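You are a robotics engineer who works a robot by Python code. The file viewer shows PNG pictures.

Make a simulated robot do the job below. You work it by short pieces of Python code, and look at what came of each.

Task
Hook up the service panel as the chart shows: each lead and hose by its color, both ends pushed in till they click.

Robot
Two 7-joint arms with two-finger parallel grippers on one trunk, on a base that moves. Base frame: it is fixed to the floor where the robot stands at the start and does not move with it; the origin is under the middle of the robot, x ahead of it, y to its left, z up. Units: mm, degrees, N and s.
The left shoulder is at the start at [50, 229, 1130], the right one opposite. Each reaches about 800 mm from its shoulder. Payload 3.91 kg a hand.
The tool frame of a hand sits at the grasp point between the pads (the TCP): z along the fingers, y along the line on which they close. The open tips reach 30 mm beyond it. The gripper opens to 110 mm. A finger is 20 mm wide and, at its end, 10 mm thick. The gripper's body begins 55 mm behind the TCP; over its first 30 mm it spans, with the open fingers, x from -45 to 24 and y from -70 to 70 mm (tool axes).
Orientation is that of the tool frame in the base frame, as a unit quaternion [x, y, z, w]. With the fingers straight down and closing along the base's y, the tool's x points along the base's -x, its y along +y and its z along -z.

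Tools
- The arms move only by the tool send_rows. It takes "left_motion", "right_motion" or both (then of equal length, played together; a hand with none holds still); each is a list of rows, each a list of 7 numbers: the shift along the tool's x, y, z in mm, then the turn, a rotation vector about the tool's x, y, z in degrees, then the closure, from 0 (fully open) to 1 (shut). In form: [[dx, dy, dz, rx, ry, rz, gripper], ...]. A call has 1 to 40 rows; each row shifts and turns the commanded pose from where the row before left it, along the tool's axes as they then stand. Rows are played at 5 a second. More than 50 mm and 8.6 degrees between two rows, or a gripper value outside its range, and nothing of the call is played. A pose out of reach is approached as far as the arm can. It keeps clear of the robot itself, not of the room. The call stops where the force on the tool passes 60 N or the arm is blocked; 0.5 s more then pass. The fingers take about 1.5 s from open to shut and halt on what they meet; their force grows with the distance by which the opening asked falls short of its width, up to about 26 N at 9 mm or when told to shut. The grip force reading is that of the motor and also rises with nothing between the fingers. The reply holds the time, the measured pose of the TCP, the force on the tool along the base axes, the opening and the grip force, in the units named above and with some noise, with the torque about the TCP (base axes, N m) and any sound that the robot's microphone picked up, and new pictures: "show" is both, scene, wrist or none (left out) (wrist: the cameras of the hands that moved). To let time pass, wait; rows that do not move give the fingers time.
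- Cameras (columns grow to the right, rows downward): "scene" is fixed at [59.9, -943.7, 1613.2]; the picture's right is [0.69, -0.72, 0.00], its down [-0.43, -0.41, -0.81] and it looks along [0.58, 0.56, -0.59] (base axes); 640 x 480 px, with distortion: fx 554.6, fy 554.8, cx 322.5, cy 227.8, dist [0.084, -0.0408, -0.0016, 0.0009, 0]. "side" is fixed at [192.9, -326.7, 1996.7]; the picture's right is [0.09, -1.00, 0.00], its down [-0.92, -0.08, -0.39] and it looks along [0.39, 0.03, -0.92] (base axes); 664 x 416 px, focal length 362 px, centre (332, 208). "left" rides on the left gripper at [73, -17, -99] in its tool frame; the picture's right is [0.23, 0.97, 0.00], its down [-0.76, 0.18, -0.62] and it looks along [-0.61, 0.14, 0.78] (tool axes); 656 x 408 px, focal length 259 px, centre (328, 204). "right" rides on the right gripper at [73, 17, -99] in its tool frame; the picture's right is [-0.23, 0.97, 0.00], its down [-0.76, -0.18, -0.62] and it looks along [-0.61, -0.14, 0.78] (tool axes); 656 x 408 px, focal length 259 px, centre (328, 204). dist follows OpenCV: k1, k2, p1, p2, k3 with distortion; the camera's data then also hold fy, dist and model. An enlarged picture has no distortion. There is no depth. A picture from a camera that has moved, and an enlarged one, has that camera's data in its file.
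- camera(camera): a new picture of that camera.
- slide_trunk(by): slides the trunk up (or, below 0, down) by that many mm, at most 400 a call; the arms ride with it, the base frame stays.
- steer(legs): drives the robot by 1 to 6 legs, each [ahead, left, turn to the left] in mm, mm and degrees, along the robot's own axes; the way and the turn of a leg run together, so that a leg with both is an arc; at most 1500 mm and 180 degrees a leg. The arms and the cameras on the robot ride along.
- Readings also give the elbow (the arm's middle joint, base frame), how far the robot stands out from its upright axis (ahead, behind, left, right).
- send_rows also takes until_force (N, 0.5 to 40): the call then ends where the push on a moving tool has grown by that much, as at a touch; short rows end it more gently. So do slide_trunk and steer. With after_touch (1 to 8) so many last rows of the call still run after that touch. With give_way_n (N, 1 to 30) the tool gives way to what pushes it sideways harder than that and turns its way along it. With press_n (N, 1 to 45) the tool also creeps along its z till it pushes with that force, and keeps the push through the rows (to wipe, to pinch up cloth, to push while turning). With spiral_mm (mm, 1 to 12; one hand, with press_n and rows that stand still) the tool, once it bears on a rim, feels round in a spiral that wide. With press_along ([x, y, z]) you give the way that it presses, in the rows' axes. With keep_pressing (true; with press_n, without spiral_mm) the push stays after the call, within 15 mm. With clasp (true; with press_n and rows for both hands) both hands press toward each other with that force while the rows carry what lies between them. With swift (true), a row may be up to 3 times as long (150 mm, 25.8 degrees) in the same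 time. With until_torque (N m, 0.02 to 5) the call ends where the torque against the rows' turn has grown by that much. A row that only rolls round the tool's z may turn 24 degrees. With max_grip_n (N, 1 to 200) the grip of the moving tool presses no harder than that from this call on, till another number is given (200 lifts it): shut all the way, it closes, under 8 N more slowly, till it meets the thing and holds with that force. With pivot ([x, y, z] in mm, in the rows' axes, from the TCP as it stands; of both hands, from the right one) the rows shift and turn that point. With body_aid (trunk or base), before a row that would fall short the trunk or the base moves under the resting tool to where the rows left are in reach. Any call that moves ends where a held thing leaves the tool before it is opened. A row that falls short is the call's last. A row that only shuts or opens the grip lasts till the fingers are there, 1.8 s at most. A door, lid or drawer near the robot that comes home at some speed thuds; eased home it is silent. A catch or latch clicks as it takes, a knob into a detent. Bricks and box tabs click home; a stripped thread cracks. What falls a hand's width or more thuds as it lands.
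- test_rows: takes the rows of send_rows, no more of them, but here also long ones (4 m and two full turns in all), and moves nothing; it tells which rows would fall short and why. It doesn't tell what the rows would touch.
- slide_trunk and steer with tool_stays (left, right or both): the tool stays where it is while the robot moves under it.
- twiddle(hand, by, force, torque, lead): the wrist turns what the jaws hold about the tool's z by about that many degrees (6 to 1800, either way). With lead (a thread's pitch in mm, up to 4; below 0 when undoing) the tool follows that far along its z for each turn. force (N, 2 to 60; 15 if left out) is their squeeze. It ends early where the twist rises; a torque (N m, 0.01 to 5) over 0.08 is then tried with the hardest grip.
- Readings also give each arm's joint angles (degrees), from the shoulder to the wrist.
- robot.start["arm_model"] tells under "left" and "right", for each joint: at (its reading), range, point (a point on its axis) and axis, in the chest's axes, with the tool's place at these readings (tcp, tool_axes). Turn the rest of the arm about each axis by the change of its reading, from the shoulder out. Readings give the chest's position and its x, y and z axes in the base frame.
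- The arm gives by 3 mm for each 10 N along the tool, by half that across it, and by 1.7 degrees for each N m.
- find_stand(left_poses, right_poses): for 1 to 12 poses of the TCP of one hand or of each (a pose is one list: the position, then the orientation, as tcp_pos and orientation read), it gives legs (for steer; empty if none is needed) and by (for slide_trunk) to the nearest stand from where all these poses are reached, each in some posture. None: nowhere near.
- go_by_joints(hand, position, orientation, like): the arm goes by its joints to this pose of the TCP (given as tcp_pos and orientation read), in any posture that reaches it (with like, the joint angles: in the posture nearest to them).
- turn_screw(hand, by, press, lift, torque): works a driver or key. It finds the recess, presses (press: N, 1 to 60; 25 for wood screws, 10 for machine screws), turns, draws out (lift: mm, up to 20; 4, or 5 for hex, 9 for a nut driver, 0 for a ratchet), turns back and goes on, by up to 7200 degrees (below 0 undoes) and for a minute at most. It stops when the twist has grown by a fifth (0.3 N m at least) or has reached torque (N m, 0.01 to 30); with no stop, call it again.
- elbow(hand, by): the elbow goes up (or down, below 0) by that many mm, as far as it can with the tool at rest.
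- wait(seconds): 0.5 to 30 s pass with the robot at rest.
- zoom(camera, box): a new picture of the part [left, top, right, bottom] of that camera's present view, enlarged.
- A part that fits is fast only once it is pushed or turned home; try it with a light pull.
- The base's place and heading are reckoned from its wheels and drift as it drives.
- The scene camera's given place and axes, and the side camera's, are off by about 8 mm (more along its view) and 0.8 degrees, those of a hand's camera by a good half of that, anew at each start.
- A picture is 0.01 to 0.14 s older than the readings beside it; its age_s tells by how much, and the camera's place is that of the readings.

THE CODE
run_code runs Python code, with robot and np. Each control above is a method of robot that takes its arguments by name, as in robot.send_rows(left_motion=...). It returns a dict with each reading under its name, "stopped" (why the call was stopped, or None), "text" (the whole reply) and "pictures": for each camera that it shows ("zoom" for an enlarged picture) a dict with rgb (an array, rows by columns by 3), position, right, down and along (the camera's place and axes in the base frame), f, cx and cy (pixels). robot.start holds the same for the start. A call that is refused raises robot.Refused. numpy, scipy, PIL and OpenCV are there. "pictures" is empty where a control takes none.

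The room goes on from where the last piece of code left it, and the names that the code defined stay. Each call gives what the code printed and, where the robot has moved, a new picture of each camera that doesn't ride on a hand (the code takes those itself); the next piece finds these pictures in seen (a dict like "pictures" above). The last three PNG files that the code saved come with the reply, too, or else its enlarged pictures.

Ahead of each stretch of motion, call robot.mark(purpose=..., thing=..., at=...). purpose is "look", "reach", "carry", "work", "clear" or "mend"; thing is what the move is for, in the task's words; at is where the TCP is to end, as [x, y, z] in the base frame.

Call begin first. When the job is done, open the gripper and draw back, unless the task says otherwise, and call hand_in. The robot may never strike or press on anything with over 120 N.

Request:
begin()

```text
The code runs in /workdir/runs/start0.
t: 0.0
left_tcp_pos: [415.8, -24.6, 1161.1]
left_orientation: [0.0, 1.0, 0.001, 0.0]
left_ft_force: [0.4, -0.4, 0.4]
left_ft_torque: [0.03, -0.02, 0.0]
left_width: 110.1
left_gripper_force: 0.0
left_joint angles: [111.0, 6.6, -75.8, 78.6, 108.3, -109.5, 77.8]
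left_elbow: [339.9, 245.9, 1243.7]
right_tcp_pos: [265.7, -400.9, 1193.5]
right_orientation: [0.0, 1.0, 0.0, 0.001]
right_ft_force: [0.7, 0.3, -0.7]
right_ft_torque: [0.0, 0.0, 0.03]
right_width: 109.8
right_gripper_force: 0.2
right_joint angles: [24.9, 115.5, 9.7, 112.1, 127.8, -111.4, 25.9]
right_elbow: [11.9, -506.0, 1261.6]
trunk travel left (down, up): [-350.0, 153.0]
robot x, y, heading: [1.7, 1.0, 0.2]
stands out: [461.0, 295.0, 310.0, 579.0]
chest position: [0.6, -0.5, 1129.9]
chest axes: [[1.0, 0.0, 0.0], [0.0, 1.0, 0.0], [0.0, 0.0, 1.0]]
at 0 s; pictures: scene, side
```

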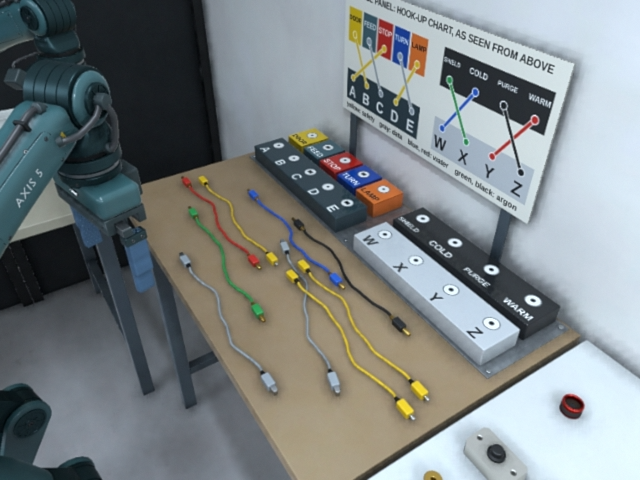

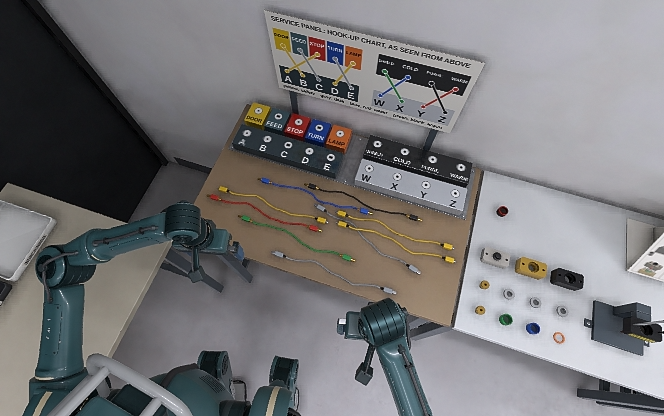

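```python
from PIL import Image
import cv2
print(robot.start.keys())
for k,v in robot.start.items():
    if k not in ('pictures','text'): print(k,v)
for k,p in robot.start['pictures'].items():
    print(k,{a:b for a,b in p.items() if a!='rgb'})
z1=robot.zoom(camera='scene',box=[330,0,590,230])
z2=robot.zoom(camera='side',box=[255,5,495,140])
z3=robot.zoom(camera='scene',box=[240,110,420,245])
print(z1['text'])
print({a:b for a,b in z1['pictures']['zoom'].items() if a!='rgb'})
```

```text
dict_keys(['stopped', 'text', 't', 'left_tcp_pos', 'left_orientation', 'left_ft_force', 'left_ft_torque', 'left_width', 'left_gripper_force', 'left_joint angles', 'left_elbow', 'right_tcp_pos', 'right_orientation', 'right_ft_force', 'right_ft_torque', 'right_width', 'right_gripper_force', 'right_joint angles', 'right_elbow', 'trunk travel left (down, up)', 'robot x, y, heading', 'stands out', 'chest position', 'chest axes', 'pictures', 'arm_model'])
stopped None
t 0.0
left_tcp_pos [415.8, -24.6, 1161.1]
left_orientation [0.0, 1.0, 0.001, 0.0]
left_ft_force [0.4, -0.4, 0.4]
left_ft_torque [0.03, -0.02, 0.0]
left_width 110.1
left_gripper_force 0.0
left_joint angles [111.0, 6.6, -75.8, 78.6, 108.3, -109.5, 77.8]
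left_elbow [339.9, 245.9, 1243.7]
right_tcp_pos [265.7, -400.9, 1193.5]
right_orientation [0.0, 1.0, 0.0, 0.001]
right_ft_force [0.7, 0.3, -0.7]
right_ft_torque [0.0, 0.0, 0.03]
right_width 109.8
right_gripper_force 0.2
right_joint angles [24.9, 115.5, 9.7, 112.1, 127.8, -111.4, 25.9]
right_elbow [11.9, -506.0, 1261.6]
trunk travel left (down, up) [-350.0, 153.0]
robot x, y, heading [1.7, 1.0, 0.2]
stands out [461.0, 295.0, 310.0, 579.0]
chest position [0.6, -0.5, 1129.9]
chest axes [[1.0, 0.0, 0.0], [0.0, 1.0, 0.0], [0.0, 0.0, 1.0]]
arm_model {'left': {'at': [110.98, 6.62, -75.84, 78.61, 108.27, -109.46, 77.82], 'range': [[-66.0, 170.0], [-23.0, 147.0], [-147.0, 147.0], [2.0, 144.0], [-164.0, 164.0], [-115.0, 115.0], [-172.0, 172.0]], 'point': [[50.0, 164.6, 0.0], [50.0, 229.0, 0.0], [136.3, 239.7, 33.1], [337.9, 245.5, 115.6], [375.2, 163.1, 153.5], [415.9, -24.9, 221.6], [415.9, -24.9, 166.6]], 'axis': [[0.0, -1.0, 0.0], [-0.358, 0.0, 0.9337], [-0.9275, -0.1153, -0.3556], [0.3734, -0.2431, -0.8952], [-0.1997, 0.9214, -0.3335], [-0.9773, -0.2119, 0.0], [-0.0001, 0.0003, 1.0]], 'slides': [False, False, False, False, False, False, False], 'tcp': [415.9, -24.9, 31.6], 'tool_axes': [[-1.0, -0.0009, -0.0001], [-0.0009, 1.0, -0.0003], [0.0001, -0.0003, -1.0]]}, 'right': {'at': [24.9, 115.53, 9.69, 112.11, 127.79, -111.39, 25.95], 'range': [[-66.0, 170.0], [-23.0, 147.0], [-147.0, 147.0], [2.0, 144.0], [-164.0, 164.0], [-115.0, 115.0], [-172.0, 172.0]], 'point': [[50.0, -164.6, 0.0], [50.0, -229.0, 0.0], [33.1, -312.9, 36.3], [10.4, -507.3, 132.2], [93.6, -484.4, 178.7], [264.5, -401.4, 253.1], [264.5, -401.4, 198.1]], 'axis': [[0.0, -1.0, 0.0], [-0.907, 0.0, -0.421], [-0.1814, -0.9024, 0.3909], [-0.5272, 0.4248, 0.736], [0.8374, 0.4068, 0.3651], [0.4371, -0.8994, -0.0004], [0.0002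, 0.0005, -1.0]], 'slides': [False, False, False, False, False, False, False], 'tcp': [264.5, -401.3, 63.1], 'tool_axes': [[-1.0, 0.0005, -0.0002], [0.0005, 1.0, 0.0005], [0.0002, 0.0005, -1.0]]}}
scene {'position': array([  59.9, -943.7, 1613.2]), 'right': array([ 0.6896, -0.7242,  0.    ]), 'down': array([-0.428 , -0.4076, -0.8066]), 'along': array([ 0.5841,  0.5563, -0.5911]), 'f': 554.6, 'cx': 322.5, 'cy': 227.8, 'fy': 554.8, 'dist': array([ 0.084 , -0.0408, -0.0016,  0.0009,  0.    ]), 'model': 'radial', 'age_s': 0.024}
right {'position': array([ 191.7, -384.3, 1290.9]), 'right': array([0.2263, 0.974 , 0.0019]), 'down': array([ 0.762 , -0.1782,  0.6226]), 'along': array([ 0.6068, -0.1395, -0.7825]), 'f': 259.4, 'cx': 328.0, 'cy': 204.0, 'age_s': 0.02}
left {'position': array([ 341. ,  -41.3, 1259.4]), 'right': array([-2.282e-01,  9.737e-01, -2.000e-04]), 'down': array([0.7613, 0.1785, 0.6233]), 'along': array([ 0.6068,  0.1421, -0.782 ]), 'f': 259.4, 'cx': 328.0, 'cy': 204.0, 'age_s': 0.031}
side {'position': array([ 192.9, -326.7, 1996.7]), 'right': array([ 0.0868, -0.9962,  0.    ]), 'down': array([-0.9159, -0.0798, -0.3933]), 'along': array([ 0.3918,  0.0341, -0.9194]), 'f': 362.4, 'cx': 332.0, 'cy': 208.0, 'age_s': 0.018}
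2.12 times; it has an f, cx and cy of its own
{'position': array([  59.9, -943.7, 1613.2]), 'right': array([ 0.6896, -0.7242,  0.    ]), 'down': array([-0.428 , -0.4076, -0.8066]), 'along': array([ 0.5841,  0.5563, -0.5911]), 'f': 1173.8, 'cx': 34.0, 'cy': 474.9, 'age_s': 0.024}
at 0 s; pictures: 002_zoom.png, 003_zoom.png, 004_zoom.png
```

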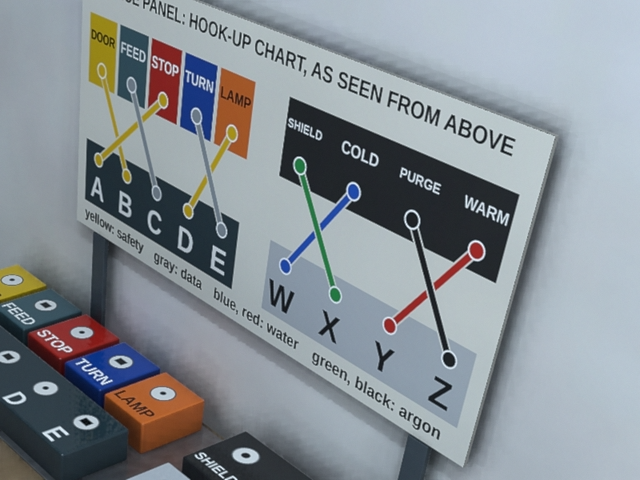

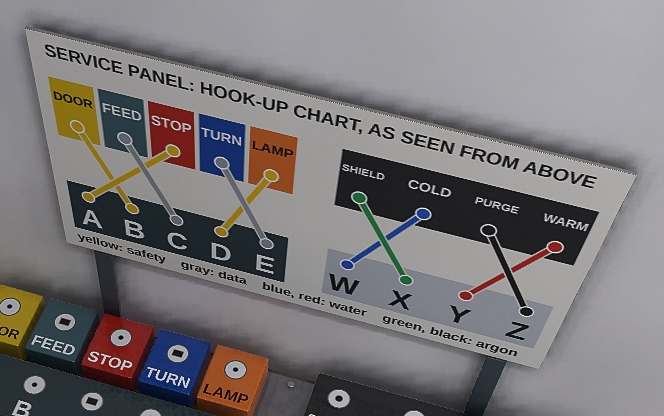

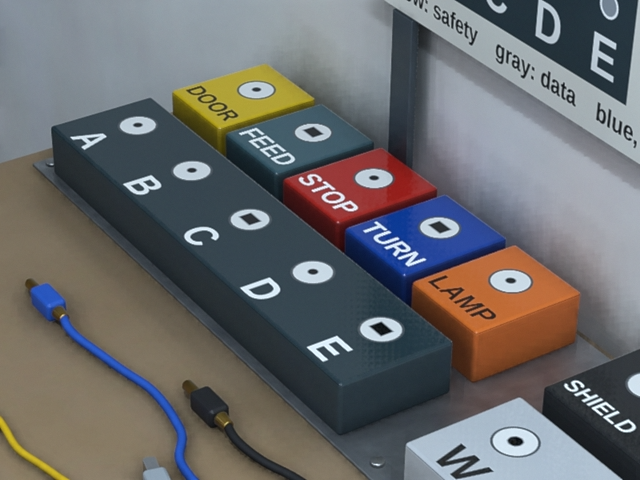

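```python
Z={}
Z['sc_leads1']=robot.zoom(camera='scene',box=[165,160,345,295])['pictures']['zoom']
Z['sc_leads2']=robot.zoom(camera='scene',box=[240,280,450,437])['pictures']['zoom']
Z['sd_all']=robot.zoom(camera='side',box=[190,95,490,305])['pictures']['zoom']
```

```text
at 0 s; pictures: 005_zoom.png, 006_zoom.png, 007_zoom.png
```

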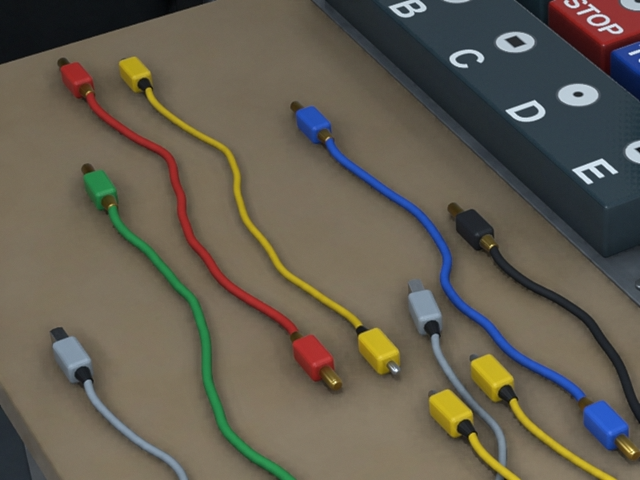

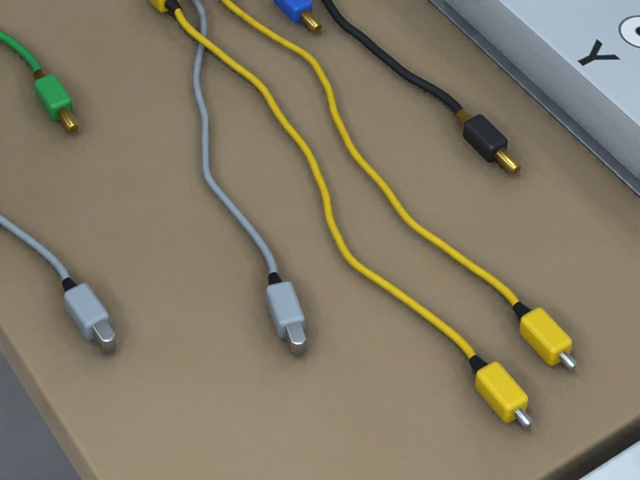

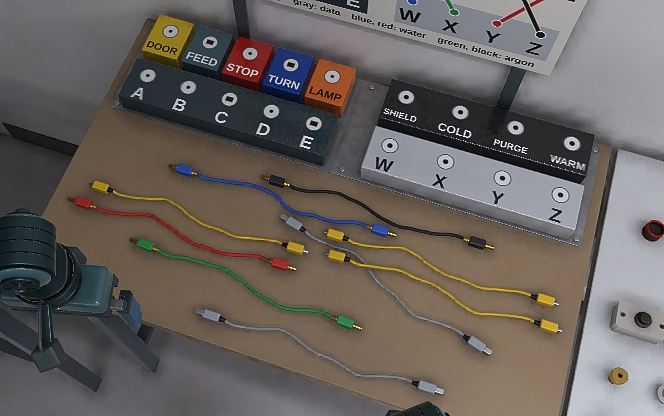

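```python
def save(p,name,s=1):
    im=Image.fromarray(p['rgb'] if isinstance(p,dict) else p)
    if s!=1: im=im.resize((int(im.width*s),int(im.height*s)),Image.LANCZOS)
    im.save(name)
L0=robot.camera(camera='left')['pictures']['left']
R0=robot.camera(camera='right')['pictures']['right']
Z['sc_panelR']=robot.zoom(camera='scene',box=[345,200,575,380])['pictures']['zoom']
save(L0,'L0.png',1.5);save(R0,'R0.png',1.5);save(Z['sc_panelR'],'pr.png',1.5)
```

```text
at 0 s; pictures: L0.png, R0.png, pr.png
```

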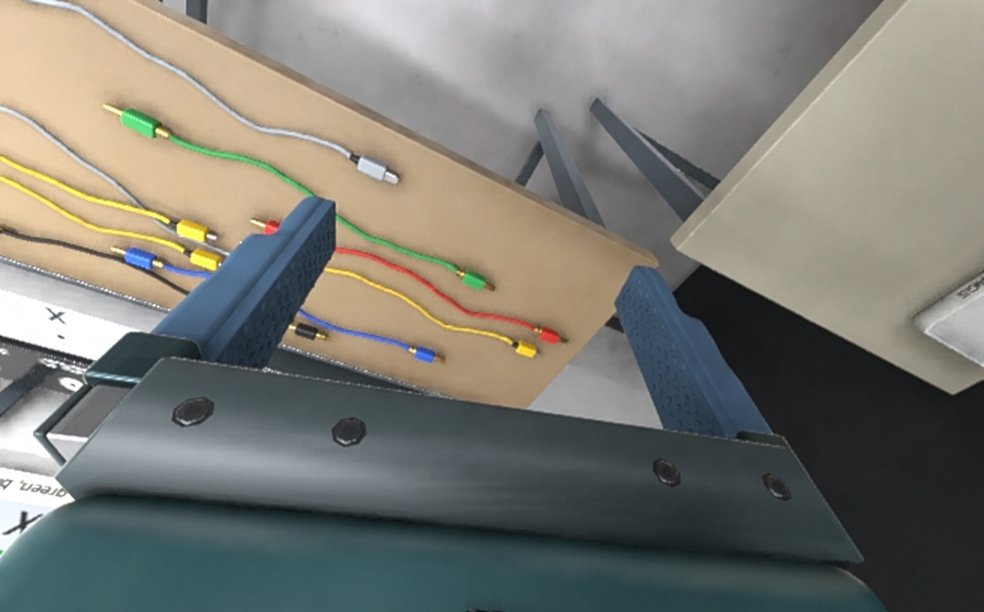

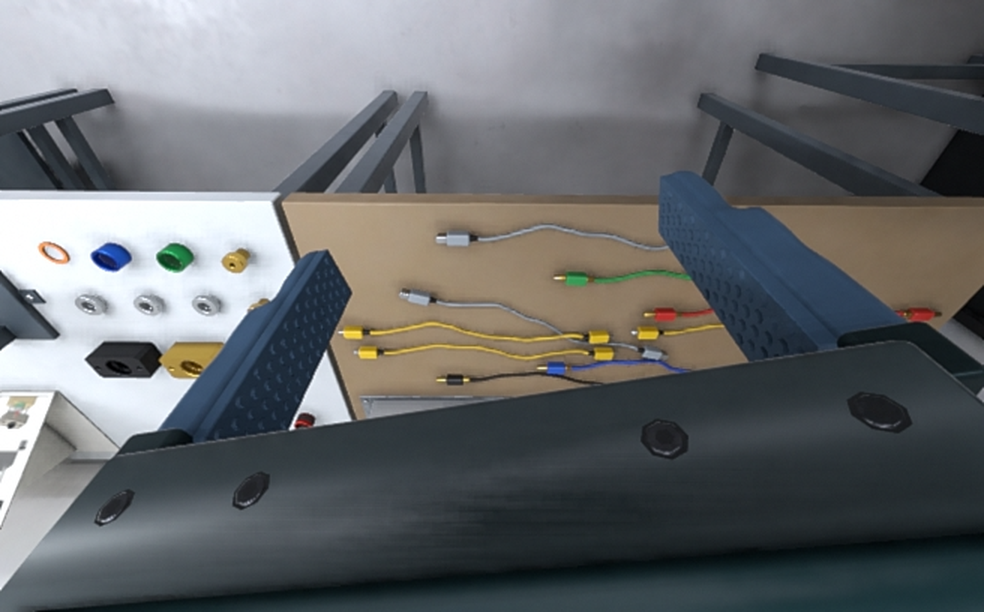

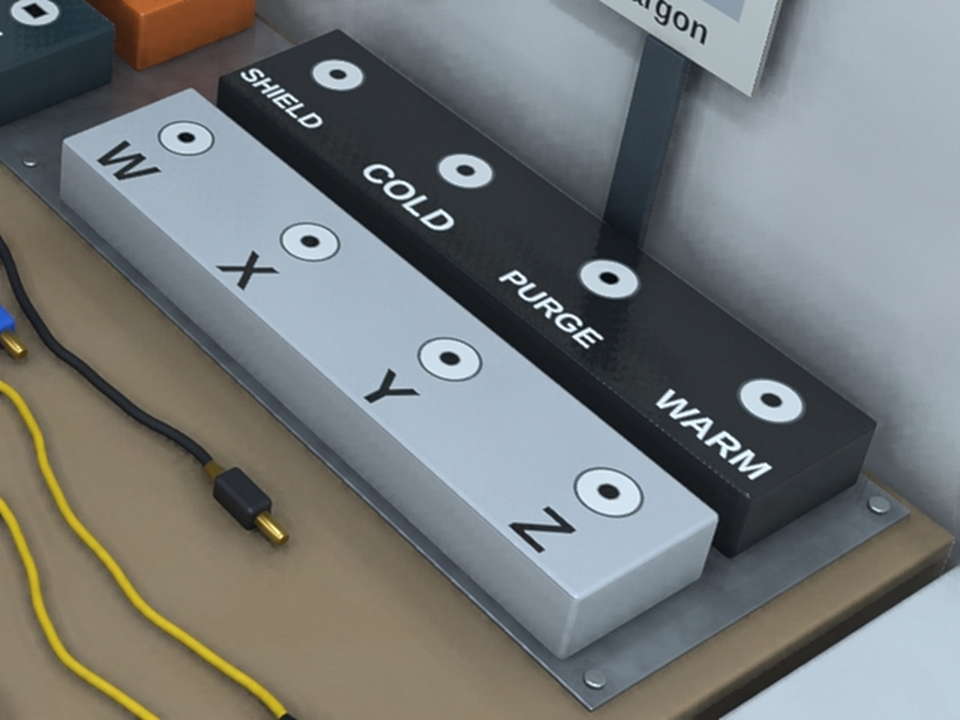

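```python
from scipy.spatial.transform import Rotation as Rot
np.set_printoptions(precision=2,suppress=True,linewidth=160)
def ray(p,u,v):
    if 'dist' in p and p.get('dist') is not None:
        K=np.array([[p['f'],0,p['cx']],[0,p.get('fy',p['f']),p['cy']],[0,0,1]])
        x,y=cv2.undistortPoints(np.array([[[u,v]]],float),K,np.array(p['dist']))[0,0]
    else:
        x=(u-p['cx'])/p['f'];y=(v-p['cy'])/p['f']
    d=np.array(p['along'])+x*np.array(p['right'])+y*np.array(p['down'])
    return np.array(p['position'],float),d/np.linalg.norm(d)
def proj(p,X):
    X=np.atleast_2d(X)-np.array(p['position'])
    z=X@np.array(p['along']);x=X@np.array(p['right'])/z;y=X@np.array(p['down'])/z
    if 'dist' in p and p.get('dist') is not None:
        k1,k2,p1,p2,k3=p['dist'];r2=x*x+y*y;k=1+k1*r2+k2*r2*r2+k3*r2**3
        x,y=x*k+2*p1*x*y+p2*(r2+2*x*x),y*k+p1*(r2+2*y*y)+2*p2*x*y
    return np.stack([p['cx']+p['f']*x,p['cy']+p.get('fy',p['f'])*y],1).squeeze()
def tri(rays):
    A=np.zeros((3,3));b=np.zeros(3)
    for o,d in rays:
        M=np.eye(3)-np.outer(d,d);A+=M;b+=M@o
    X=np.linalg.solve(A,b)
    return X,[float(np.linalg.norm((np.eye(3)-np.outer(d,d))@(X-o))) for o,d in rays]
def onz(p,u,v,z):
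    o,d=ray(p,u,v);return o+d*(z-o[2])/d[2]
Z['sc_panelL']=z3['pictures']['zoom']
sd={'DOOR':(171,31),'FEED':(211,41),'STOP':(251,53),'TURN':(292,64),'LAMP':(333,76),'A':(147,75),'B':(188,87),'C':(229,99),'D':(271,111),'E':(314,124),
 'SHIELD':(406,97),'COLD':(460,112),'PURGE':(516,128),'WARM':(572,144),'W':(390,145),'X':(445,161),'Y':(502,178),'Z':(561,195)}
scL={'DOOR':(256,90),'FEED':(313,132),'STOP':(374,178),'TURN':(440,227),'LAMP':(511,280),'A':(138,125),'B':(192,170),'C':(250,219),'D':(313,272),'E':(381,329)}
scR={'SHIELD':(338,74),'COLD':(465,170),'PURGE':(609,278),'WARM':(771,400),'W':(186,137),'X':(310,241),'Y':(450,358),'Z':(608,491)}
S0={}
for k in sd:
    r2=ray(Z['sc_panelL'],*scL[k]) if k in scL else ray(Z['sc_panelR'],scR[k][0]/1.5,scR[k][1]/1.5)
    X,e=tri([ray(Z['sd_all'],*sd[k]),r2]);S0[k]=X;print(k,X,np.round(e,1))
pl_sd={'red1':(82,203),'red2':(280,264),'y1a':(101,187),'y1b':(295,248),'gr1':(144,245),'gr2':(346,321),'bl1':(184,170),'bl2':(381,230),'bk1':(277,181),'bk2':(478,242),
 'g1a':(210,315),'g1b':(427,387),'g2a':(292,222),'g2b':(478,345),'y2a':(338,234),'y2b':(546,299),'y3a':(338,257),'y3b':(549,326)}
pl1={'red1':(76,79),'red2':(312,356),'y1a':(135,73),'y1b':(379,350),'gr1':(100,188),'bl1':(313,124),'bl2':(606,424),'bk1':(474,228),'g1a':(71,357),'g2a':(424,310),'y2a':(492,376),'y3a':(450,412)}
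pl2={'gr2':(54,97),'bk2':(485,137),'g1b':(86,310),'g2b':(285,308),'y2b':(546,335),'y3b':(501,391)}
P0={}
for k in pl_sd:
    r2=ray(Z['sc_leads1'],*pl1[k]) if k in pl1 else ray(Z['sc_leads2'],*pl2[k])
    X,e=tri([ray(Z['sd_all'],*pl_sd[k]),r2]);P0[k]=X;print(k,X,np.round(e,1))
```

```text
DOOR [1012.09    8.57  929.84] [5.4 5.4]
FEED [995.73 -66.99 928.96] [4.3 4.3]
STOP [ 977.27 -142.58  927.4 ] [4.6 4.6]
TURN [ 959.92 -218.47  926.49] [4. 4.]
LAMP [ 941.76 -293.87  925.23] [4.2 4.2]
A [915.64  35.92 927.12] [5.9 5.9]
B [896.99 -40.63 926.59] [5.7 5.7]
C [ 879.49 -115.79  924.68] [5.4 5.4]
D [ 861.84 -191.75  923.21] [4.9 4.9]
E [ 841.98 -268.91  923.42] [4.9 4.9]
SHIELD [ 911.08 -425.56  921.84] [4.1 4.1]
COLD [ 888.3  -520.58  920.8 ] [3.4 3.4]
PURGE [ 863.28 -616.96  921.68] [2.9 2.9]
WARM [ 839.84 -711.84  921.  ] [2.6 2.6]
W [ 811.57 -401.56  921.71] [3.6 3.6]
X [ 789.75 -496.13  919.36] [3.4 3.4]
Y [ 765.49 -592.03  919.44] [3.2 3.2]
Z [ 740.25 -688.07  921.33] [2.2 2.2]
red1 [674.14 112.27 890.03] [5.9 5.9]
red2 [ 593.53 -234.11  886.81] [4.4 4.4]
y1a [705.34  85.41 892.47] [5.6 5.6]
y1b [ 624.95 -255.98  884.68] [4.8 4.8]
gr1 [608.71  -5.72 886.98] [5.9 5.9]
gr2 [ 506.9  -348.69  883.69] [3.6 3.6]
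bl1 [751.56 -50.14 888.97] [5.3 5.3]
bl2 [ 667.75 -396.34  886.61] [3.7 3.7]
bk1 [ 744.25 -213.09  887.94] [4.7 4.7]
bk2 [ 659.58 -558.25  885.23] [2.6 2.6]
g1a [ 498.75 -131.46  884.34] [4.6 4.6]
g1b [ 414.12 -480.34  883.21] [4. 4.]
g2a [ 671.26 -245.84  882.7 ] [3.9 3.9]
g2b [ 485.38 -557.9   887.35] [3.8 3.8]
y2a [ 651.96 -324.52  889.7 ] [2.6 2.6]
y2b [ 569.33 -667.1   885.16] [2.1 2.1]
y3a [ 613.29 -328.24  888.46] [4.3 4.3]
y3b [ 525.41 -670.49  884.7 ] [2.6 2.6]
at 0 s; pictures: none, as the robot has not moved
```

```python
SZ={'scene':(640,480),'side':(664,416),'left':(656,408),'right':(656,408)}
def zoomat(cam,base,X,k=6):
    u,v=proj(base,X);W,H=SZ[cam];w,h=W/k,H/k
    l=min(max(u-w/2,0),W-w);t=min(max(v-h/2,0),H-h)
    return robot.zoom(camera=cam,box=[float(l),float(t),float(l+w),float(t+h)])['pictures']['zoom']
def crop(p,X,r=100,s=2):
    u,v=proj(p,X);im=Image.fromarray(p['rgb']).crop((int(u-r),int(v-r),int(u+r),int(v+r)))
    return np.array(im.resize((int(2*r*s),int(2*r*s)),Image.LANCZOS))
def grid(ims,n):
    h=max(i.shape[0] for i in ims);w=max(i.shape[1] for i in ims)
    rows=(len(ims)+n-1)//n;G=np.zeros((rows*h,n*w,3),np.uint8)
    for j,i in enumerate(ims): G[(j//n)*h:(j//n)*h+i.shape[0],(j%n)*w:(j%n)*w+i.shape[1]]=i
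    return G
SC=robot.start['pictures']['scene'];SD=robot.start['pictures']['side']
ims=[]
for k in ['g1b','gr2','y3b']:
    ims.append(crop(zoomat('scene',SC,P0[k]),P0[k]))
for k in ['g1b','gr2','y3b']:
    ims.append(crop(zoomat('right',R0,P0[k]),P0[k]))
for k in ['g1a','gr2','y3a']:
    ims.append(crop(zoomat('left',L0,P0[k]),P0[k]))
save(grid(ims,3),'a.png')
ims=[]
for k in ['E','TURN','D','W']:
    ims.append(crop(zoomat('scene',SC,S0[k]),S0[k],60,3))
for k in ['E','TURN','D','W']:
    ims.append(crop(zoomat('side',SD,S0[k]),S0[k],60,3))
save(grid(ims,4),'b.png')
save(robot.zoom(camera='side',box=[0,170,480,416])['pictures']['zoom'],'c.png',1.6)
```

```text
at 0 s; pictures: a.png, b.png, c.png
```

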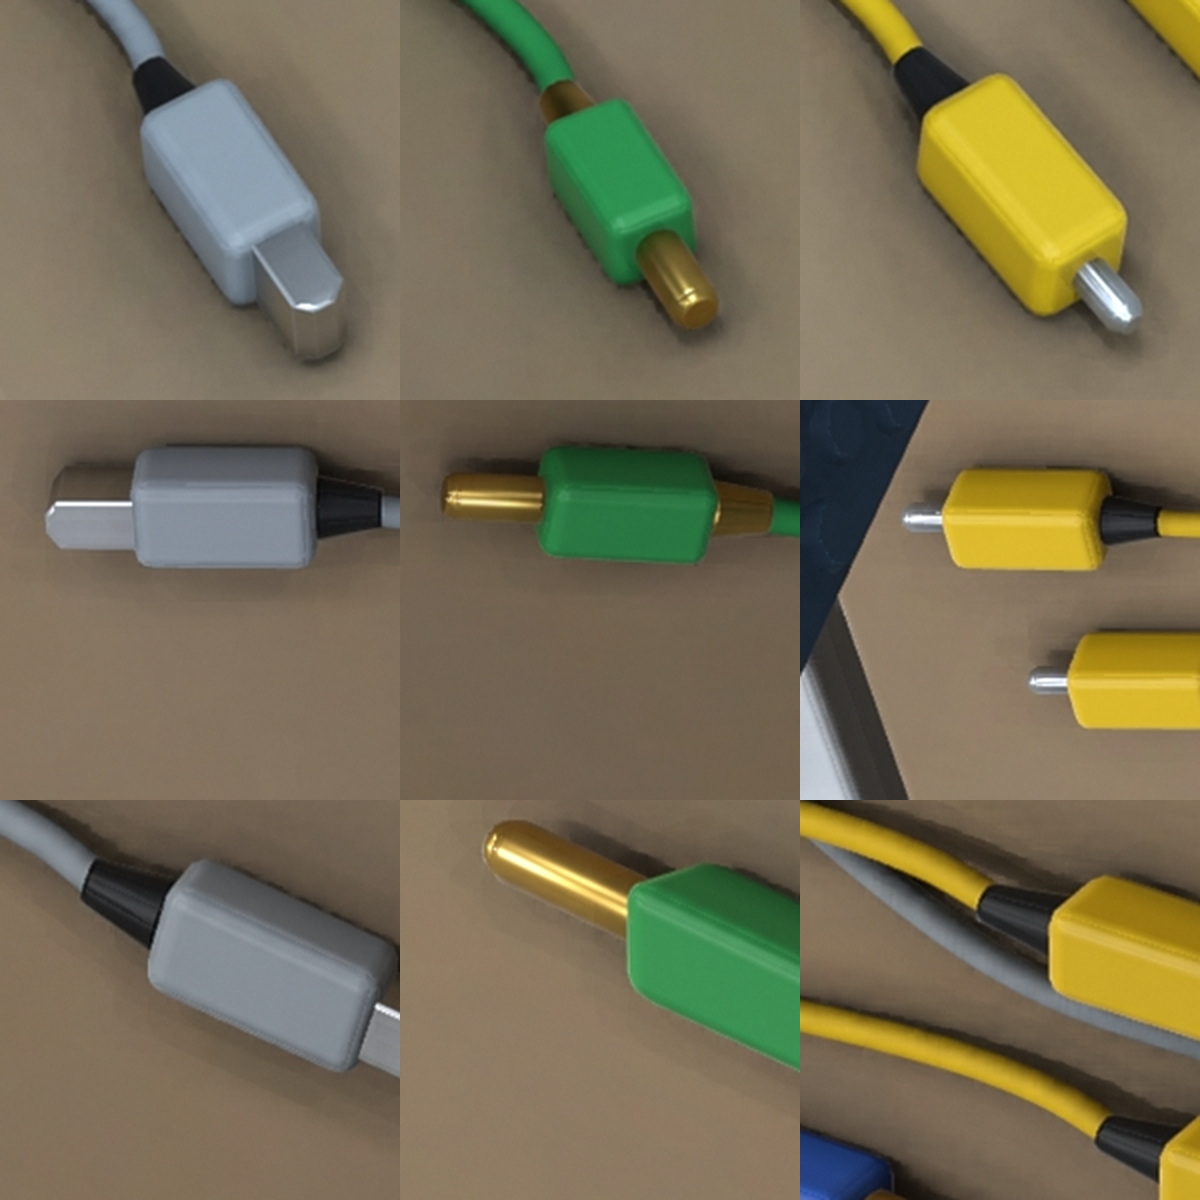

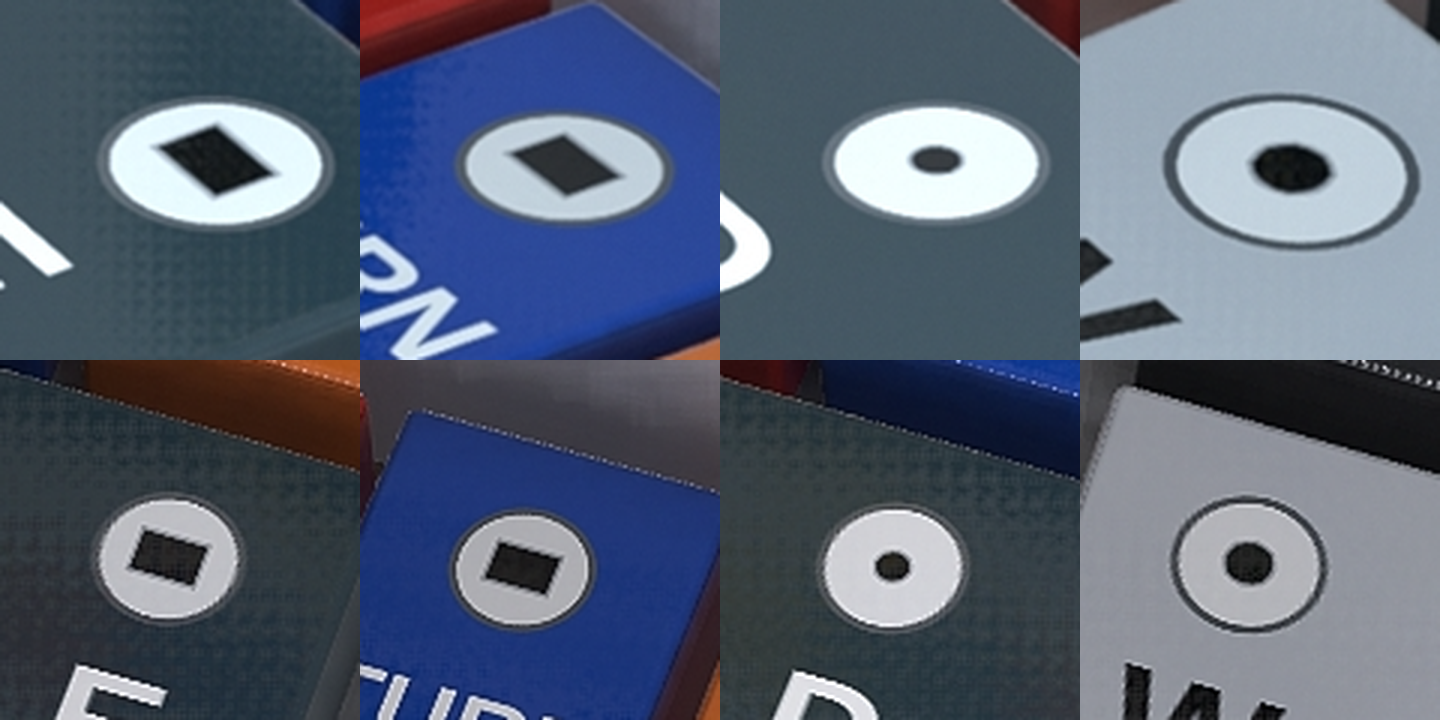

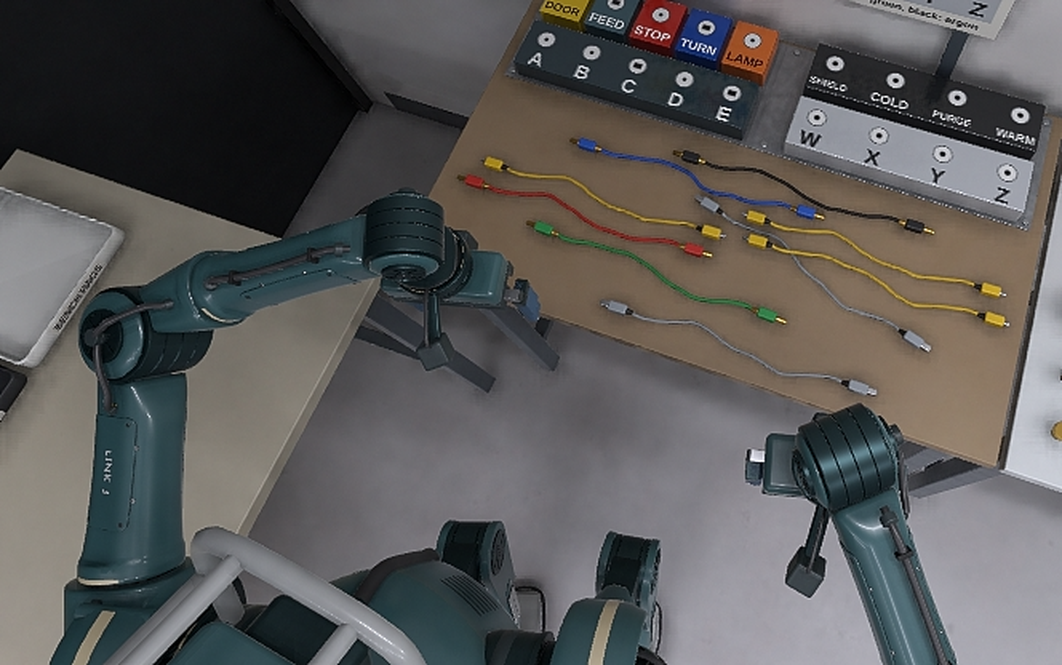

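```python
from scipy import ndimage as ndi
def disc(p,X,Rmm=15.5,dbg=None):
    """centre of the white socket disc near X in picture p"""
    u,v=proj(p,X);d=np.linalg.norm(X-np.array(p['position']));zc=(X-np.array(p['position']))@np.array(p['along'])
    r=p['f']*Rmm/zc
    g=p['rgb'].astype(float).min(2)
    g=cv2.GaussianBlur(g,(0,0),0.8)
    # dark hole surrounded by white: search
    H,W=g.shape
    t=np.linspace(0,2*np.pi,24,endpoint=False)
    ring=proj(p,X+np.stack([np.cos(t),np.sin(t),0*t],1)*11.5)-[u,v]
    best=None
    for du in np.arange(-1.2*r,1.2*r,max(1,r/20)):
        for dv in np.arange(-1.2*r,1.2*r,max(1,r/20)):
            a=np.round(ring+[u+du,v+dv]).astype(int);c=(int(round(v+dv)),int(round(u+du)))
            if a.min()<0 or a[:,0].max()>=W or a[:,1].max()>=H: continue
            w=g[a[:,1],a[:,0]]
            s=np.percentile(w,15)-g[c]
            if best is None or s>best[0]: best=(s,u+du,v+dv,np.median(w),g[c])
    s,u1,v1,wh,dk=best
    lab,n=ndi.label(g<(wh+dk)/2)
    m=lab==lab[int(round(v1)),int(round(u1))]
    ys,xs=np.nonzero(m)
    return np.array([xs.mean(),ys.mean()]),m.sum(),s
OBS=[]  # (cam, pic, name, uv)
ims=[]
for cam,base in (('scene',SC),('side',SD)):
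    for k,X in S0.items():
        p=zoomat(cam,base,X);uv,a,s=disc(p,X)
        OBS.append((cam,p,k,uv))
        im=p['rgb'].copy();cv2.drawMarker(im,tuple(np.round(uv).astype(int).tolist()),(255,0,0),cv2.MARKER_CROSS,9,1)
        ims.append(crop({**p,'rgb':im},X,55,1.2))
save(grid(ims,9),'a.png')
ZP={}
for cam,base in (('scene',SC),('side',SD),('left',L0),('right',R0)):
    for k,X in P0.items():
        u,v=proj(base,X);W,H=SZ[cam]
        if 5<u<W-5 and 5<v<H-5: ZP[cam,k]=zoomat(cam,base,X)
ims=[]
for k in P0:
    for cam in ('scene','side','left','right'):
        if (cam,k) in ZP:
            p=ZP[cam,k];zc=(P0[k]-p['position'])@p['along'];r=p['f']*38/zc
            ims.append(crop(p,P0[k],r,80/r)[:158,:158])
        else: ims.append(np.zeros((158,158,3),np.uint8))
save(grid(ims,8),'b.png')
```

```text
at 0 s; pictures: a.png, b.png
```

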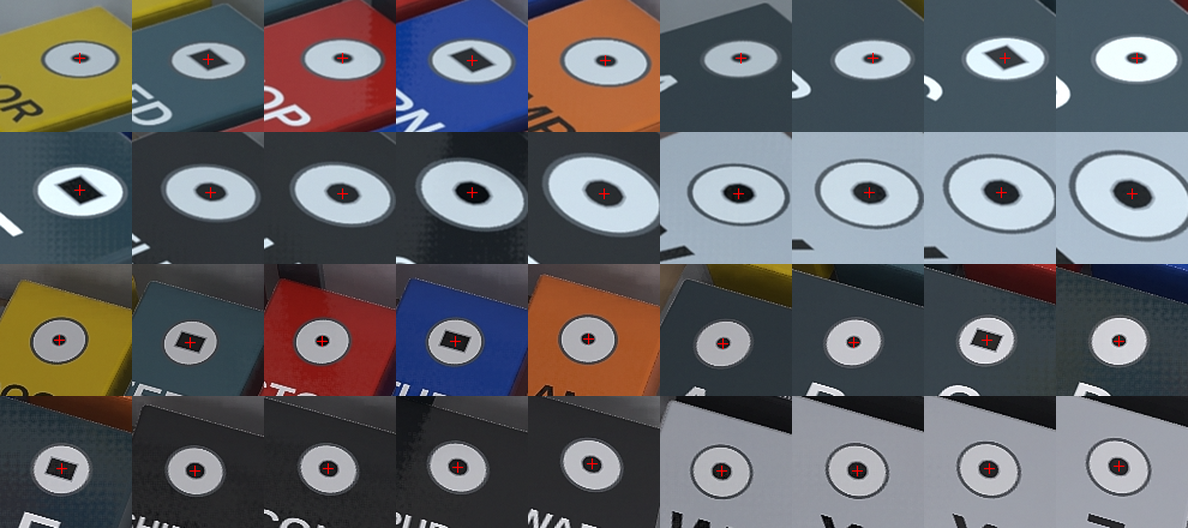

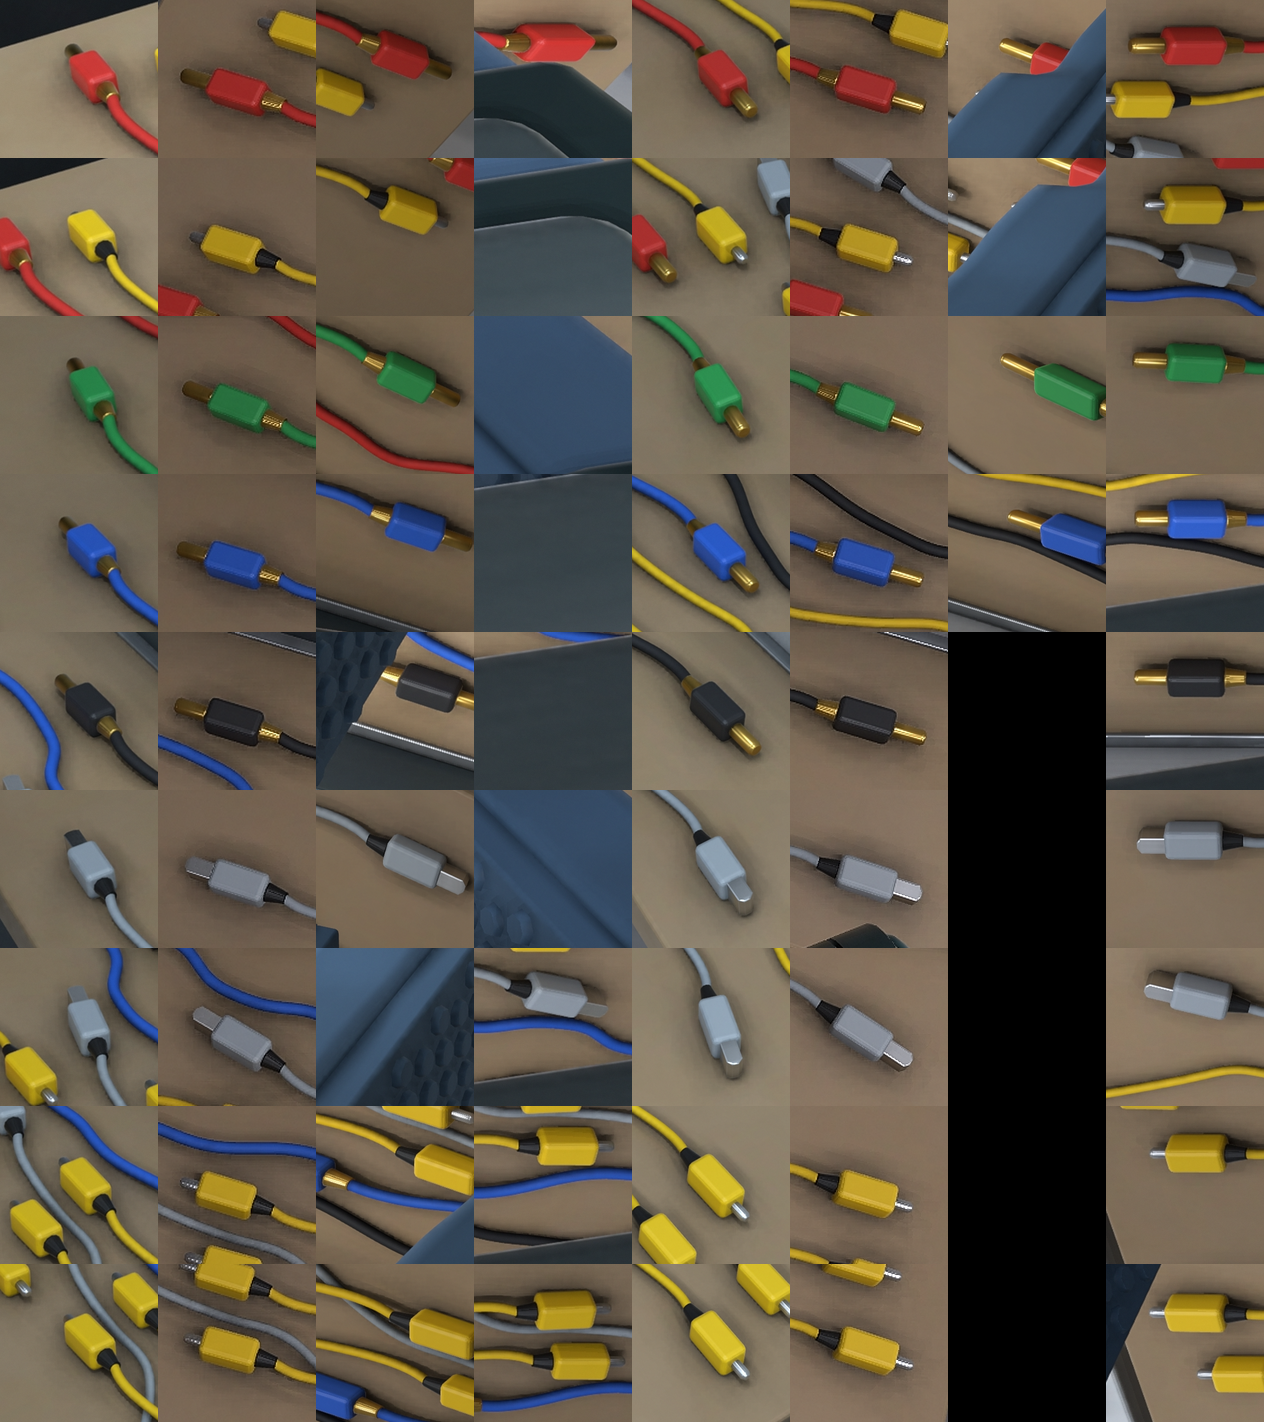

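```python
COL={'red':'red','y':'yellow','gr':'green','bl':'blue','bk':'black','g':'gray'}
def colof(k):
    for a in ('red','gr','bl','bk','y','g'):
        if k.startswith(a): return COL[a]
def colmask(rgb,col):
    f=cv2.GaussianBlur(rgb.astype(np.float32),(0,0),0.7);r,g,b=f[...,0],f[...,1],f[...,2];s=r+g+b+1e-3
    if col=='red': return (r>1.9*g)&(r>1.7*b)&(r>40)
    if col=='yellow': return (b<0.42*g)&(g>0.66*r)&(r>60)
    if col=='green': return (g>1.15*r)&(g>1.1*b)
    if col=='blue': return (b>1.35*r)&(b>1.25*g)
    if col=='gray': return (b>0.98*r)&(s>3*65)
    if col=='black': return (b>0.87*r)&(s<3*95)
def bodymask(p,X,col,open_mm=5.0):
    zc=(X-p['position'])@p['along'];sc=p['f']/zc
    m=colmask(p['rgb'],col);m=ndi.binary_fill_holes(m)
    r=max(1,int(open_mm*sc/2*1.0));K=cv2.getStructuringElement(cv2.MORPH_ELLIPSE,(2*r+1,2*r+1))
    mo=cv2.morphologyEx(m.astype(np.uint8),cv2.MORPH_OPEN,K)
    lab,n=ndi.label(mo);u,v=proj(p,X);best=None
    for i in range(1,n+1):
        ys,xs=np.nonzero(lab==i);a=len(xs)/sc**2
        if a<200: continue
        d=np.hypot(xs.mean()-u,ys.mean()-v)
        if best is None or d<best[0]: best=(d,i)
    return None if best is None else lab==best[1]
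skip={('right','red1'),('left','red2'),('right','y1a'),('left','y1b'),('right','gr1'),('right','bl1'),('right','bk1'),('right','g1a'),('left','g2a')}
MK={};ims=[]
for k in P0:
    for cam in ('scene','side','left','right'):
        if (cam,k) in ZP and (cam,k) not in skip:
            p=ZP[cam,k];zc=(P0[k]-p['position'])@p['along'];r=p['f']*45/zc
            m=bodymask(p,P0[k],colof(k),4.5);im=p['rgb'].copy()
            if m is not None:
                MK[cam,k]=m
                cs,_=cv2.findContours(m.astype(np.uint8),cv2.RETR_EXTERNAL,cv2.CHAIN_APPROX_NONE);cv2.drawContours(im,cs,-1,(255,0,255),1)
            ims.append(crop({**p,'rgb':im},P0[k],r,85/r)[:168,:168])
        else: ims.append(np.zeros((168,168,3),np.uint8))
save(grid(ims,8),'b.png')
```

```text
at 0 s; pictures: b.png
```

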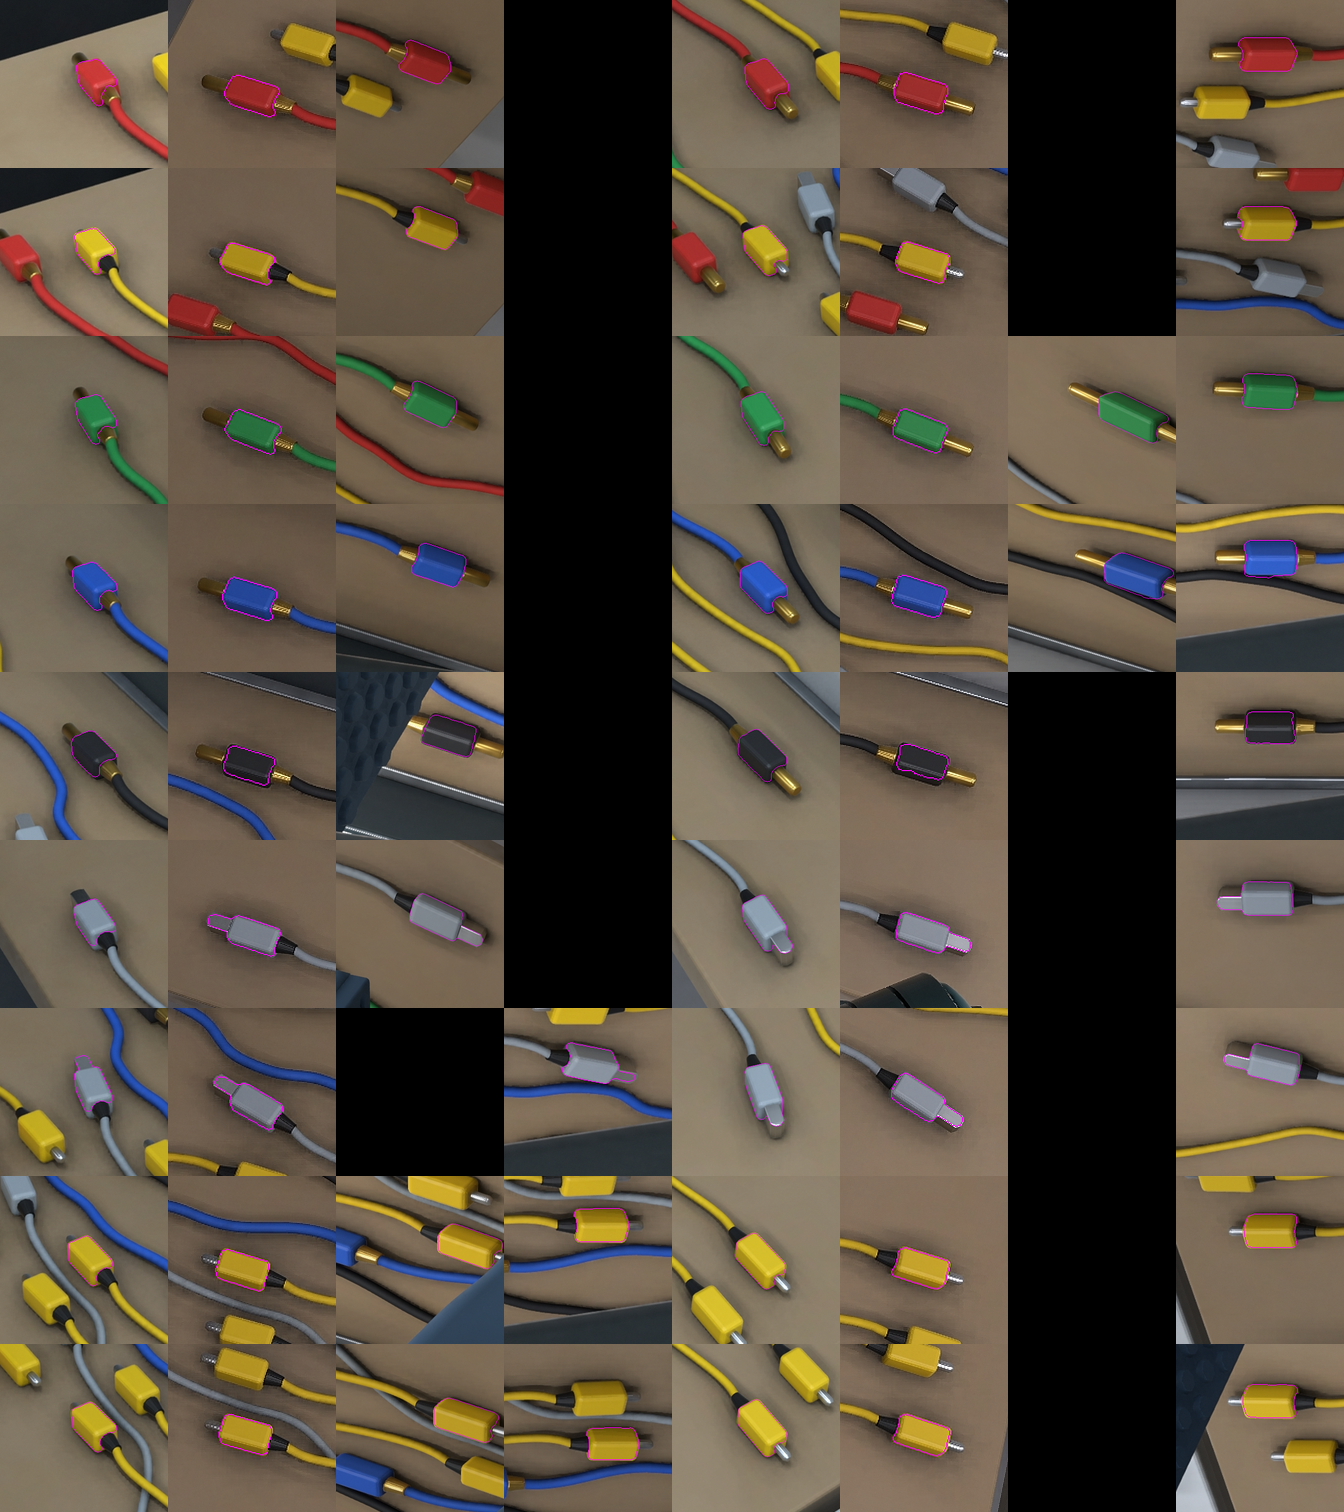

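```python
from scipy.optimize import least_squares
TH=np.linspace(0,2*np.pi,24,endpoint=False);DIRS=np.stack([np.cos(TH),np.sin(TH)],1)
def support(m):
    ys,xs=np.nonzero(m);return (np.stack([xs,ys],1)@DIRS.T).max(0)+0.5
def camR(p):
    M=np.stack([p['right'],p['down'],p['along']],1);U,_,Vt=np.linalg.svd(M);return U@Vt
def corr(p,c):
    R=camR(p);R2=R@Rot.from_rotvec(np.radians(c[3:6])).as_matrix()
    return {**p,'position':np.array(p['position'])+R@c[:3],'right':R2[:,0],'down':R2[:,1],'along':R2[:,2]}
SG=np.array([[a,b,c] for a in(-1,1) for b in(-1,1) for c in(-1,1)],float)
def boxsupport(p,C,Rb,dims,rr):
    pts=C+(SG*(np.array(dims)/2-rr))@Rb.T
    uv=proj(p,pts);Xc=(pts-p['position'])@np.stack([p['right'],p['down'],p['along']],1)
    xy=Xc[:,:2]/Xc[:,2:]
    k=np.sqrt(1+(xy@DIRS.T)**2)
    return (uv@DIRS.T+p['f']*rr/Xc[:,2:]*k).max(0)
def Rz(a): return Rot.from_euler('z',a,degrees=True).as_matrix()
for (cam,k) in list(MK):
    if colof(k)=='gray': MK[cam,k]=bodymask(ZP[cam,k],P0[k],'gray',11)
SUP={a:support(m) for a,m in MK.items() if m is not None}
cams=['scene','side','left','right'];pk=list(P0);
YAW0={k:(76.5 if k[-1] in '1a' else -103.5) for k in pk};YAW0['g2a']=60;YAW0['g2b']=-120
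TYPE=lambda k:{'yellow':0,'gray':1}.get(colof(k),2)
sk=list(S0)
def unpack(x):
    c={n:x[6*i:6*i+6] for i,n in enumerate(cams)};o=24
    zt,zp=x[o:o+2];o+=2;dims=x[o:o+9].reshape(3,3);o+=9;rr=x[o];o+=1
    pl={k:x[o+3*i:o+3*i+3] for i,k in enumerate(pk)};o+=3*len(pk)
    so={k:np.r_[x[o+2*i:o+2*i+2],zp] for i,k in enumerate(sk)}
    return c,zt,zp,dims,rr,pl,so
def res(x):
    c,zt,zp,dims,rr,pl,so=unpack(x);r=[]
    for n in cams:
        s=1 if n in('scene','side') else 0.55
        r+=list(c[n][:3]/(5*s))+list(c[n][3:]/(0.5*s))
    for cam,p,k,uv in OBS:
        q=corr(p,c[cam]);zc=(so[k]-q['position'])@q['along']
        r+=list((proj(q,so[k])-uv)*zc/q['f']/0.2)
    for (cam,k),h in SUP.items():
        q=corr(ZP[cam,k],c[cam]);d=dims[TYPE(k)];C=np.r_[pl[k][:2],zt+d[2]/2];zc=(C-q['position'])@q['along']
        r+=list((boxsupport(q,C,Rz(pl[k][2]),d,rr)-h)*zc/q['f']/(0.9 if colof(k) not in('gray','black') else 2))
    return np.array(r)
x0=np.r_[np.zeros(24),878,922,[28,15,15]*3,2,np.concatenate([np.r_[P0[k][:2],YAW0[k]] for k in pk]),np.concatenate([S0[k][:2] for k in sk])]
sol=least_squares(res,x0,loss='soft_l1',max_nfev=25)
CAL,ZT,ZPN,DIMS,RR,PL,SO=unpack(sol.x)
print(CAL,ZT,ZPN,DIMS,RR,sep='\n');print(np.sqrt(np.mean(sol.fun**2)))
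for k in pk: print(k,PL[k])
for k in sk: print(k,SO[k])
for i in range(4):
    r=robot.camera(camera='left');p=r['pictures']['left'];print(p['position'],np.round(p['along'],4).tolist(),list(r.keys()) if i==0 else '')
```

```text
{'scene': array([-5.13, -9.95, -0.33, -0.9 ,  0.06, -0.15]), 'side': array([2.4 , 0.42, 6.72, 0.03, 0.02, 0.04]), 'left': array([ -3.16,   2.93, -11.24,  -0.06,  -0.3 ,  -0.2 ]), 'right': array([-0.2 ,  5.02,  3.36, -0.56, -0.37,  0.  ])}
870.6796085248246
915.3202700709523
[[27.12 14.95 15.26]
 [26.82 13.88 14.28]
 [27.33 15.32 15.24]]
3.8272663673566156
2.5795120489351118
red1 [674.03 111.07  76.14]
red2 [ 592.91 -234.37 -103.4 ]
y1a [706.3   87.52  76.02]
y1b [ 623.02 -257.15 -103.55]
gr1 [607.35  -8.12  73.59]
gr2 [ 504.42 -348.18 -106.32]
bl1 [751.49 -50.41  76.22]
bl2 [ 667.78 -395.58 -103.56]
bk1 [ 744.59 -213.18   76.48]
bk2 [ 659.74 -558.3  -103.35]
g1a [ 496.93 -133.53   76.3 ]
g1b [ 413.1  -481.   -103.27]
g2a [ 668.04 -248.66   60.38]
g2b [ 487.   -556.69 -119.86]
y2a [ 651.99 -321.3    76.5 ]
y2b [ 568.4  -666.65 -103.45]
y3a [ 615.16 -326.49   77.28]
y3b [ 525.14 -670.24 -104.26]
DOOR [1015.63   11.3   915.32]
FEED [997.28 -63.72 915.32]
STOP [ 978.97 -140.94  915.32]
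TURN [ 960.63 -217.06  915.32]
LAMP [ 942.33 -293.22  915.32]
A [915.81  35.6  915.32]
B [897.43 -40.57 915.32]
C [ 879.21 -116.65  915.32]
D [ 860.8  -192.84  915.32]
E [ 842.33 -268.94  915.32]
SHIELD [ 910.1  -426.57  915.32]
COLD [ 887.09 -521.83  915.32]
PURGE [ 864.07 -617.1   915.32]
WARM [ 841.03 -712.37  915.32]
W [ 810.17 -402.31  915.32]
X [ 787.14 -497.63  915.32]
Y [ 764.12 -592.88  915.32]
Z [ 740.98 -688.24  915.32]
[ 341.   -41.3 1259.4] [0.6068, 0.1421, -0.782] ['stopped', 'text', 'taken', 'pictures']
[ 341.   -41.3 1259.4] [0.6068, 0.1421, -0.782] 
[ 341.   -41.3 1259.4] [0.6068, 0.1421, -0.782] 
[ 341.   -41.3 1259.4] [0.6068, 0.1421, -0.782]
at 0 s; pictures: none, as the robot has not moved
```

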